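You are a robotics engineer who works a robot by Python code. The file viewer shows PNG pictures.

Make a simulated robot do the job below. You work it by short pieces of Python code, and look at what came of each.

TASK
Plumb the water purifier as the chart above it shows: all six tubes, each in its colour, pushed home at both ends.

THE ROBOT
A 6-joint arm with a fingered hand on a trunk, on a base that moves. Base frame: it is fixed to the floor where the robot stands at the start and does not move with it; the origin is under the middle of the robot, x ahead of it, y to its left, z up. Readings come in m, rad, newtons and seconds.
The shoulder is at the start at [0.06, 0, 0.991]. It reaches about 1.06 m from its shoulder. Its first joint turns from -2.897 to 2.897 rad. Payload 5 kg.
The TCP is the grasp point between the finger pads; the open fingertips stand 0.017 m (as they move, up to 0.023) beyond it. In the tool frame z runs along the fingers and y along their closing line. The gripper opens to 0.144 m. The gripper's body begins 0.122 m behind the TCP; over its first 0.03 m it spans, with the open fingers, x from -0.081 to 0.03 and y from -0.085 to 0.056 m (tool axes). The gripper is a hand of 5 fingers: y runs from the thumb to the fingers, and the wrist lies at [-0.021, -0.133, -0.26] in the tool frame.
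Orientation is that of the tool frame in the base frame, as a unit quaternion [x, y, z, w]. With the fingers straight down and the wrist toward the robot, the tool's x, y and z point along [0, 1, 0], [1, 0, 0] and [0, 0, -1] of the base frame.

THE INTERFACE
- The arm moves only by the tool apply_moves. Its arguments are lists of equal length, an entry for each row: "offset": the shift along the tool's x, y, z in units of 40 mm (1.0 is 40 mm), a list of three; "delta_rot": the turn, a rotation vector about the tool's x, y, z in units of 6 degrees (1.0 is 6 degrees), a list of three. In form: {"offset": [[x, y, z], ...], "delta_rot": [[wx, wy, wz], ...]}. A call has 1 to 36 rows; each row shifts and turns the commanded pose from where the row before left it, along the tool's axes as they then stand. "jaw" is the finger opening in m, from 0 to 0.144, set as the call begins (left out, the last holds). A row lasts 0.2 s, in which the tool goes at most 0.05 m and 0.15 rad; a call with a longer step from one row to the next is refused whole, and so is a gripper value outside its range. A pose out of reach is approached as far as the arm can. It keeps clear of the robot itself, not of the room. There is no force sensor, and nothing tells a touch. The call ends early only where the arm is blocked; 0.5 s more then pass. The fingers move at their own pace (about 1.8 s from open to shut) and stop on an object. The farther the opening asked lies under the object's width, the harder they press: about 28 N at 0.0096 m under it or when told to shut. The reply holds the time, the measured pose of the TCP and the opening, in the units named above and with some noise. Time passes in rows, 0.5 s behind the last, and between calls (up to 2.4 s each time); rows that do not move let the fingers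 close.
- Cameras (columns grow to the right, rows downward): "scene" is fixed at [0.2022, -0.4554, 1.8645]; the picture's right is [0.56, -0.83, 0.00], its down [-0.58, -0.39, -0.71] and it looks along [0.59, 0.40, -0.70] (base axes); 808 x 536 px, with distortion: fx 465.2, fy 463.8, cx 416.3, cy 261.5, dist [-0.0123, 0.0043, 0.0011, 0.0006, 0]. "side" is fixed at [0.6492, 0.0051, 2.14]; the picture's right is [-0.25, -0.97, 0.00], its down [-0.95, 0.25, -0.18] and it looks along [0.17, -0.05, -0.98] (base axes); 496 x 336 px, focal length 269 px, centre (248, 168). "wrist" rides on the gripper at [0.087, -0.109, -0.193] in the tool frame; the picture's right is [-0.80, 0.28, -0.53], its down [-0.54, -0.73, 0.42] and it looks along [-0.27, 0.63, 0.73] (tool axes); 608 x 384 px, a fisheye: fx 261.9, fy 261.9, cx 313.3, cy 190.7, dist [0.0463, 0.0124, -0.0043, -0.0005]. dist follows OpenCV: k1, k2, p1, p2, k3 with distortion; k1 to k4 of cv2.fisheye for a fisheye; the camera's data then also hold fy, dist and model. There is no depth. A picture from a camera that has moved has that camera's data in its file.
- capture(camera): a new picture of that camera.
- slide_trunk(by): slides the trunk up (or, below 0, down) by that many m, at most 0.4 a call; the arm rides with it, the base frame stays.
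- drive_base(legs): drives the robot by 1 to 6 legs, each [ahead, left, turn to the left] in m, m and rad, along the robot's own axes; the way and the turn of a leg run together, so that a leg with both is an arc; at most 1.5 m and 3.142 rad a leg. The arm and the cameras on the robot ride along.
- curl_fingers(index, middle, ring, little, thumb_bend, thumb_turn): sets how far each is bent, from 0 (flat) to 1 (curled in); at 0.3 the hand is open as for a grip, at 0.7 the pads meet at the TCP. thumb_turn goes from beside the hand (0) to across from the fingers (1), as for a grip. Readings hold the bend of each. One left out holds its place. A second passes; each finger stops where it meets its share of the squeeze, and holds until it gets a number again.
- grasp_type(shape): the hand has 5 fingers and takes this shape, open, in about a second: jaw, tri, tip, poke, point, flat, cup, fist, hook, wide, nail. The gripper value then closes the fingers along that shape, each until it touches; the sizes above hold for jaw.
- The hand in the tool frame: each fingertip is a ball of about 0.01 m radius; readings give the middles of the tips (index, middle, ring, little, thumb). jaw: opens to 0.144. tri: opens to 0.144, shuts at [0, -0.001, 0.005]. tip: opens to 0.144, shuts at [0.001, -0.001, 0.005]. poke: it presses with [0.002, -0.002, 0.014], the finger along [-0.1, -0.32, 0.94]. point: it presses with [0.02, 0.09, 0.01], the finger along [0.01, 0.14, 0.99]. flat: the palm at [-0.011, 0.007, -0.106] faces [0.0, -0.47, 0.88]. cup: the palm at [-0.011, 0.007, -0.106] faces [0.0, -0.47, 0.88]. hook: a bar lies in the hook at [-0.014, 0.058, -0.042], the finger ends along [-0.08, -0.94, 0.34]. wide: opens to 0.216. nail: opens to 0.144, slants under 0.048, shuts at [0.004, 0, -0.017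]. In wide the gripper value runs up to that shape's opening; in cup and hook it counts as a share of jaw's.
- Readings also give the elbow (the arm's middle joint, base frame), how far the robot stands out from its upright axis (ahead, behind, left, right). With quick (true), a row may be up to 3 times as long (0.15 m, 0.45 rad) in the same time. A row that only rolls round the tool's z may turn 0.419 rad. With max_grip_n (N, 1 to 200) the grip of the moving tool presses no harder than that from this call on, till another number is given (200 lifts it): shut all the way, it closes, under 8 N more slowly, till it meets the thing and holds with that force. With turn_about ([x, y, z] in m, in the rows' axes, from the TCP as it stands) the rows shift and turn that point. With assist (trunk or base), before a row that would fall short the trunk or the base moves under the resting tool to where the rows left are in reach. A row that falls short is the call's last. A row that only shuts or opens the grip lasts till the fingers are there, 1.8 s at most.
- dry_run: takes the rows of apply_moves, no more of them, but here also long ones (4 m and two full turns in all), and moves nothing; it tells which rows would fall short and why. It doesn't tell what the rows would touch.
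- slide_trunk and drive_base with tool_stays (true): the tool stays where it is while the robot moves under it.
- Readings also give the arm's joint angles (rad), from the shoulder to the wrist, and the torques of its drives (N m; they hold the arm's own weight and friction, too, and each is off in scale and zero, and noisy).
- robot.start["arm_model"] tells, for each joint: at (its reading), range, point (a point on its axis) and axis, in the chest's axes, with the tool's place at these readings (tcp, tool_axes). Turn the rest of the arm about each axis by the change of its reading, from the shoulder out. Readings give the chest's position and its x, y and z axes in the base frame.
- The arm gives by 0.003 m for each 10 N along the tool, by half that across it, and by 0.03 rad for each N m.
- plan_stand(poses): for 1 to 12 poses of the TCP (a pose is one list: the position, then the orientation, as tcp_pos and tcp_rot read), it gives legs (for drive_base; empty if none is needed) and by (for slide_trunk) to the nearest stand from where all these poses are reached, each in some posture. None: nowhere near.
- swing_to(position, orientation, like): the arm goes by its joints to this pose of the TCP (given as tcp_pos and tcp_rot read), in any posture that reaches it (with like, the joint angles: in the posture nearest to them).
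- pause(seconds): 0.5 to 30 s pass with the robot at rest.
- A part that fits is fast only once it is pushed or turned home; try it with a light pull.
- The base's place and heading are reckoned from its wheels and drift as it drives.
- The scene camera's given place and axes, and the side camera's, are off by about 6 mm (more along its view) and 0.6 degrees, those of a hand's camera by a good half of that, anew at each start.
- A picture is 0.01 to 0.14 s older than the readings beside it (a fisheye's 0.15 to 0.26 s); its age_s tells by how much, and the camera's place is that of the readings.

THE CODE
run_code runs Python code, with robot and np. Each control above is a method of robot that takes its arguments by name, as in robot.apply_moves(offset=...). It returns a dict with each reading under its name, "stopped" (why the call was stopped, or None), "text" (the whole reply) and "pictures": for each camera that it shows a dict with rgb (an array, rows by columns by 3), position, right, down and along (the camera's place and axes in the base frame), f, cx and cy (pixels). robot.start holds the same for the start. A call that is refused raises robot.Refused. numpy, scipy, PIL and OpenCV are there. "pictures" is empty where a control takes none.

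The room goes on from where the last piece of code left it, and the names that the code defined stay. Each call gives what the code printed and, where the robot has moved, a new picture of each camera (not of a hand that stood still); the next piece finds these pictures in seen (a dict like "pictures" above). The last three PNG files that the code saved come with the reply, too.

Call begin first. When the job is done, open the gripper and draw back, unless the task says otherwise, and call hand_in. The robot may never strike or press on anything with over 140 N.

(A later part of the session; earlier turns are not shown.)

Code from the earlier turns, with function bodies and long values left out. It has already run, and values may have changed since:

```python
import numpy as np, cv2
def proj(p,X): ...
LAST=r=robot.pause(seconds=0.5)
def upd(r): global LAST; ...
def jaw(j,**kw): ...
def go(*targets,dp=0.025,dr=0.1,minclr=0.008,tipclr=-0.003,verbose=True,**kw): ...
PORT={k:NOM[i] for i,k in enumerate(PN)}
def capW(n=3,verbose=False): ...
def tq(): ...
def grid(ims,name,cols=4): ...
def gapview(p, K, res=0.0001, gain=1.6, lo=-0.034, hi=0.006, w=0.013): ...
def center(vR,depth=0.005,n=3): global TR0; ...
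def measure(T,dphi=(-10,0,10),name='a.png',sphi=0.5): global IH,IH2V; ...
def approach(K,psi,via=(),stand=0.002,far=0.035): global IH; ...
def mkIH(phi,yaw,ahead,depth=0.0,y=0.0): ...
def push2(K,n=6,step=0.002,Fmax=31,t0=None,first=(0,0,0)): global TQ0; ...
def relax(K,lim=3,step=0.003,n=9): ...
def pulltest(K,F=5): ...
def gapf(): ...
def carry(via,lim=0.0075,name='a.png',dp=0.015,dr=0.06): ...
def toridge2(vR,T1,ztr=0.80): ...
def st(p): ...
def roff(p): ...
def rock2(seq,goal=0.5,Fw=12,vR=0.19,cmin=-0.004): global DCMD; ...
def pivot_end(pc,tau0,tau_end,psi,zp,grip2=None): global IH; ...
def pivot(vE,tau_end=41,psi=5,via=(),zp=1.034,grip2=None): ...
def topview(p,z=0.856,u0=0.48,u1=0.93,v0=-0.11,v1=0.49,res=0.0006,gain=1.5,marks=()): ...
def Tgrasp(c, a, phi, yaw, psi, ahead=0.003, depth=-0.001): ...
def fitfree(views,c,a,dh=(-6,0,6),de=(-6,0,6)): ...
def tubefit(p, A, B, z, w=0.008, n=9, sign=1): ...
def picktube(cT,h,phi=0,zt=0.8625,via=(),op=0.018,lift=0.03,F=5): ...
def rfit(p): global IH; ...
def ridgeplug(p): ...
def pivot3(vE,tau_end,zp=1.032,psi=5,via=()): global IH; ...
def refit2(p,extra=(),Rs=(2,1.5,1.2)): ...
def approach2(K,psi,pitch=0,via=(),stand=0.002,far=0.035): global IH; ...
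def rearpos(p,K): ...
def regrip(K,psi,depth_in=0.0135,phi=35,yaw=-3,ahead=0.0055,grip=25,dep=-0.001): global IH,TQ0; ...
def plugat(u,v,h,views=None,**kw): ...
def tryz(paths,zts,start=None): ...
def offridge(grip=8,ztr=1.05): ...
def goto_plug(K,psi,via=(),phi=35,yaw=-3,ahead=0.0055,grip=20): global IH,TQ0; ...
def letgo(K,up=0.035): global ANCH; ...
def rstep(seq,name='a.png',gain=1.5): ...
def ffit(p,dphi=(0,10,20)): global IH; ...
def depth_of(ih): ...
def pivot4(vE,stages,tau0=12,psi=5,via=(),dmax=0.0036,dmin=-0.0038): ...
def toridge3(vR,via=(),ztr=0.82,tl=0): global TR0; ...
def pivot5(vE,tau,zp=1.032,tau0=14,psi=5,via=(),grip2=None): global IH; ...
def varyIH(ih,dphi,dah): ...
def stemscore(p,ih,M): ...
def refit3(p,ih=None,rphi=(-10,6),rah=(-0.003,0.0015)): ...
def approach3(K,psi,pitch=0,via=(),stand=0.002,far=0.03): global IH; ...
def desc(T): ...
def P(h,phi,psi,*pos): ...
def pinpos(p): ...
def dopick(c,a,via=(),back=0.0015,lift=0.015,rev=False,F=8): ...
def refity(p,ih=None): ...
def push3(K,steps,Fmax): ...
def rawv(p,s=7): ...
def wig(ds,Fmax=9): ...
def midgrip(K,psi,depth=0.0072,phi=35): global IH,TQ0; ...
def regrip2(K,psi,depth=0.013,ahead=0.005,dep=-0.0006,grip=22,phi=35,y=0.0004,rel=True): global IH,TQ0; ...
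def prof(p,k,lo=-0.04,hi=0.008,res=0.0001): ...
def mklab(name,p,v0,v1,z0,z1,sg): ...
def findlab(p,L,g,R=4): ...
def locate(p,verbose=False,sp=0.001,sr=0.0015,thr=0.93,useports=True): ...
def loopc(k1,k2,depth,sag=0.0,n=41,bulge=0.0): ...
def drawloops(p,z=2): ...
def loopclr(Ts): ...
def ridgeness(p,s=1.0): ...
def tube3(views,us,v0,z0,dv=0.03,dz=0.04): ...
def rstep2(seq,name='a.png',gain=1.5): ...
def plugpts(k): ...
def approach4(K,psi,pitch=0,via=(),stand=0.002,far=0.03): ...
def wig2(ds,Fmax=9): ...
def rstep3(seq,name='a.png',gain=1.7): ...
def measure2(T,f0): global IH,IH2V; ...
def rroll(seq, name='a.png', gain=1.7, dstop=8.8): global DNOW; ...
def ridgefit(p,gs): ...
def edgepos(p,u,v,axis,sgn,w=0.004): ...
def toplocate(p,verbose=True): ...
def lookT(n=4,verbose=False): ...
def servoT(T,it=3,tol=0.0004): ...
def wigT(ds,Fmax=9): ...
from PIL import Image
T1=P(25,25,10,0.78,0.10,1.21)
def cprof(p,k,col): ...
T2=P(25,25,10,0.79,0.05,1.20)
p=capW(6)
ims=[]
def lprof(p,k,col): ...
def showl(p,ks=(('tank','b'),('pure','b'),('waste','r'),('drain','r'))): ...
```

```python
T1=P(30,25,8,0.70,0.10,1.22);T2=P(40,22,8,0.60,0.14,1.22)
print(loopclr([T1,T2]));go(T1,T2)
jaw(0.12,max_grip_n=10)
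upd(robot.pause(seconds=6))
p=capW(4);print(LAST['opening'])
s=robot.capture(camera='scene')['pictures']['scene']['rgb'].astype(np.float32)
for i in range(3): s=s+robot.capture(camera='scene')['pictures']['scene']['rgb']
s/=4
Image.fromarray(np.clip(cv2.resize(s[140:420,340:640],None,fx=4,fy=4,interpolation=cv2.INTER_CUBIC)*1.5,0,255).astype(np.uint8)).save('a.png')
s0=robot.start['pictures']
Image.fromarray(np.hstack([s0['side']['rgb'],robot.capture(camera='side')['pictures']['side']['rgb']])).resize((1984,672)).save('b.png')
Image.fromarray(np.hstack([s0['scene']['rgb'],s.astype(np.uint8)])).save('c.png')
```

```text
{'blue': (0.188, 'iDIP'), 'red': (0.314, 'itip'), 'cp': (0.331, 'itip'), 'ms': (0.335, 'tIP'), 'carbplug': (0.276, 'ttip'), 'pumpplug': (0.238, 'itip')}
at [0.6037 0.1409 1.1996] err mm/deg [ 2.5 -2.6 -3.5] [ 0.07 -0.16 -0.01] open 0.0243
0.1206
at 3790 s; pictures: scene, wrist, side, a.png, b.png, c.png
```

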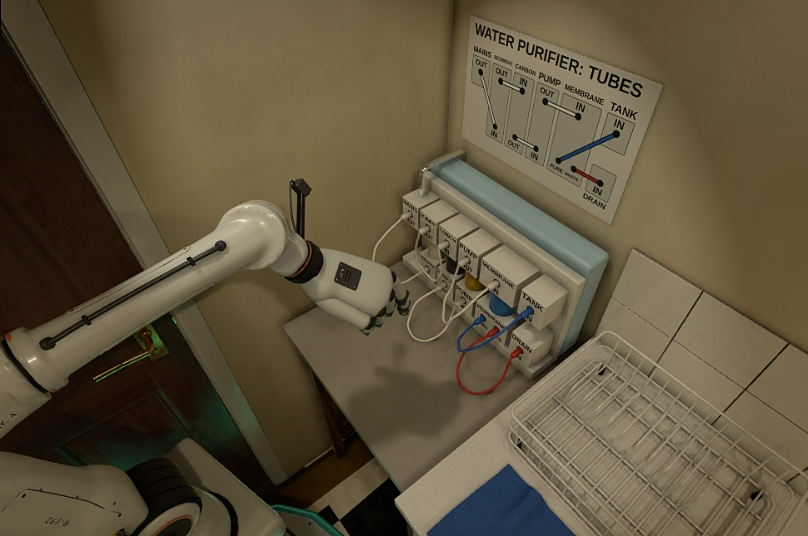

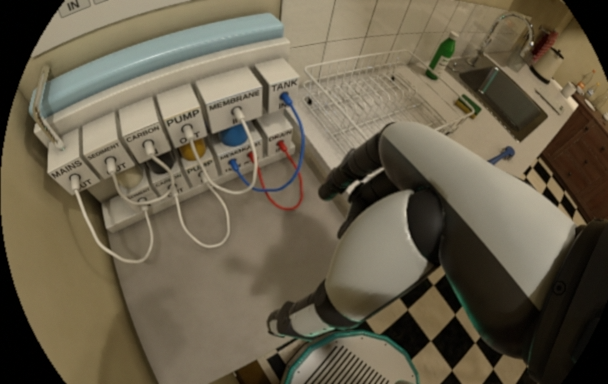

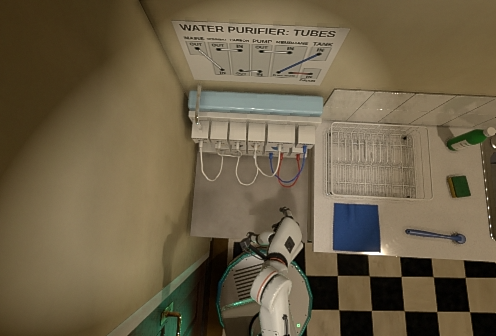

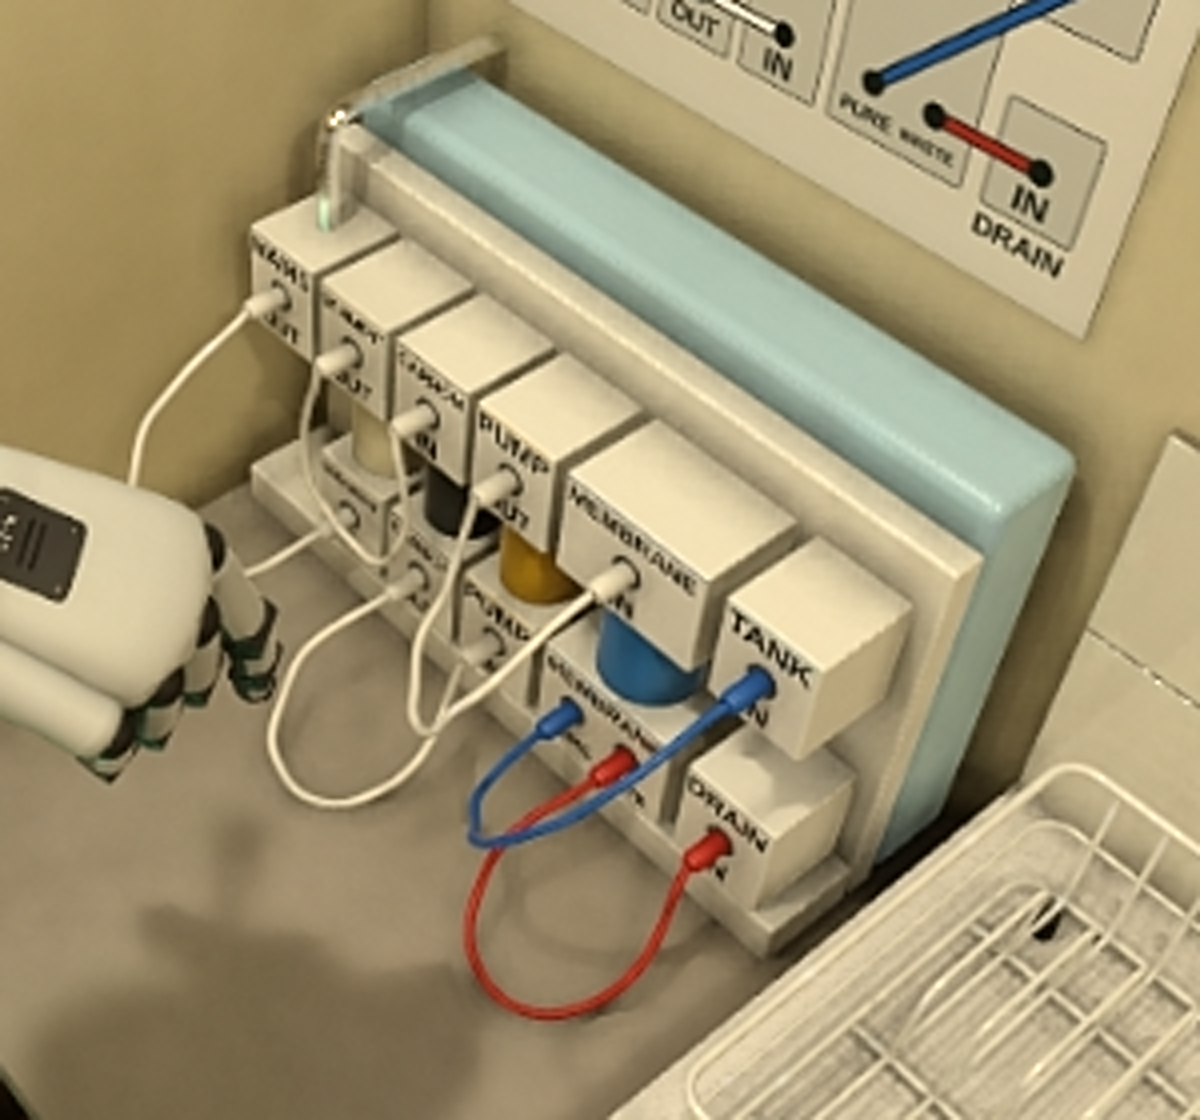

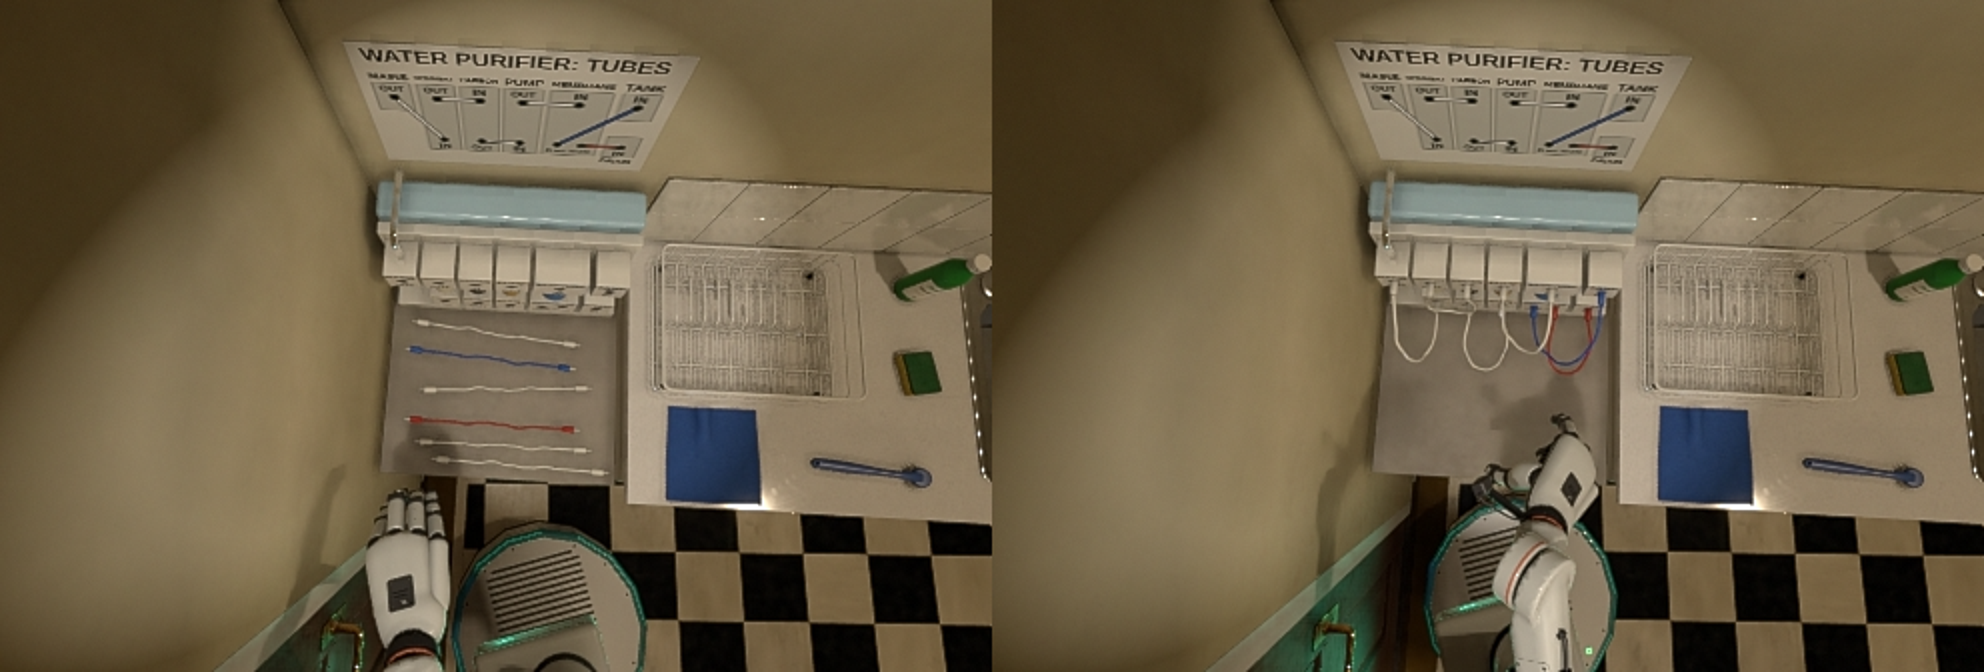

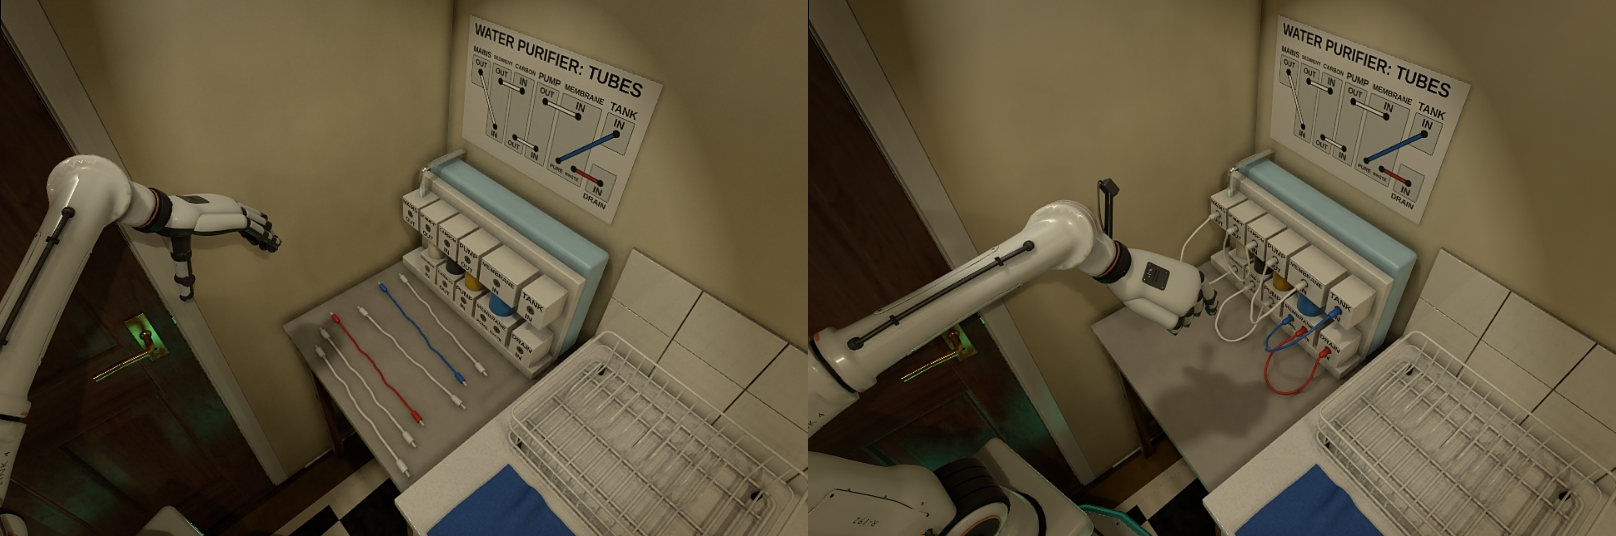

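Request:
hand_in()

```text
Handed in.
```

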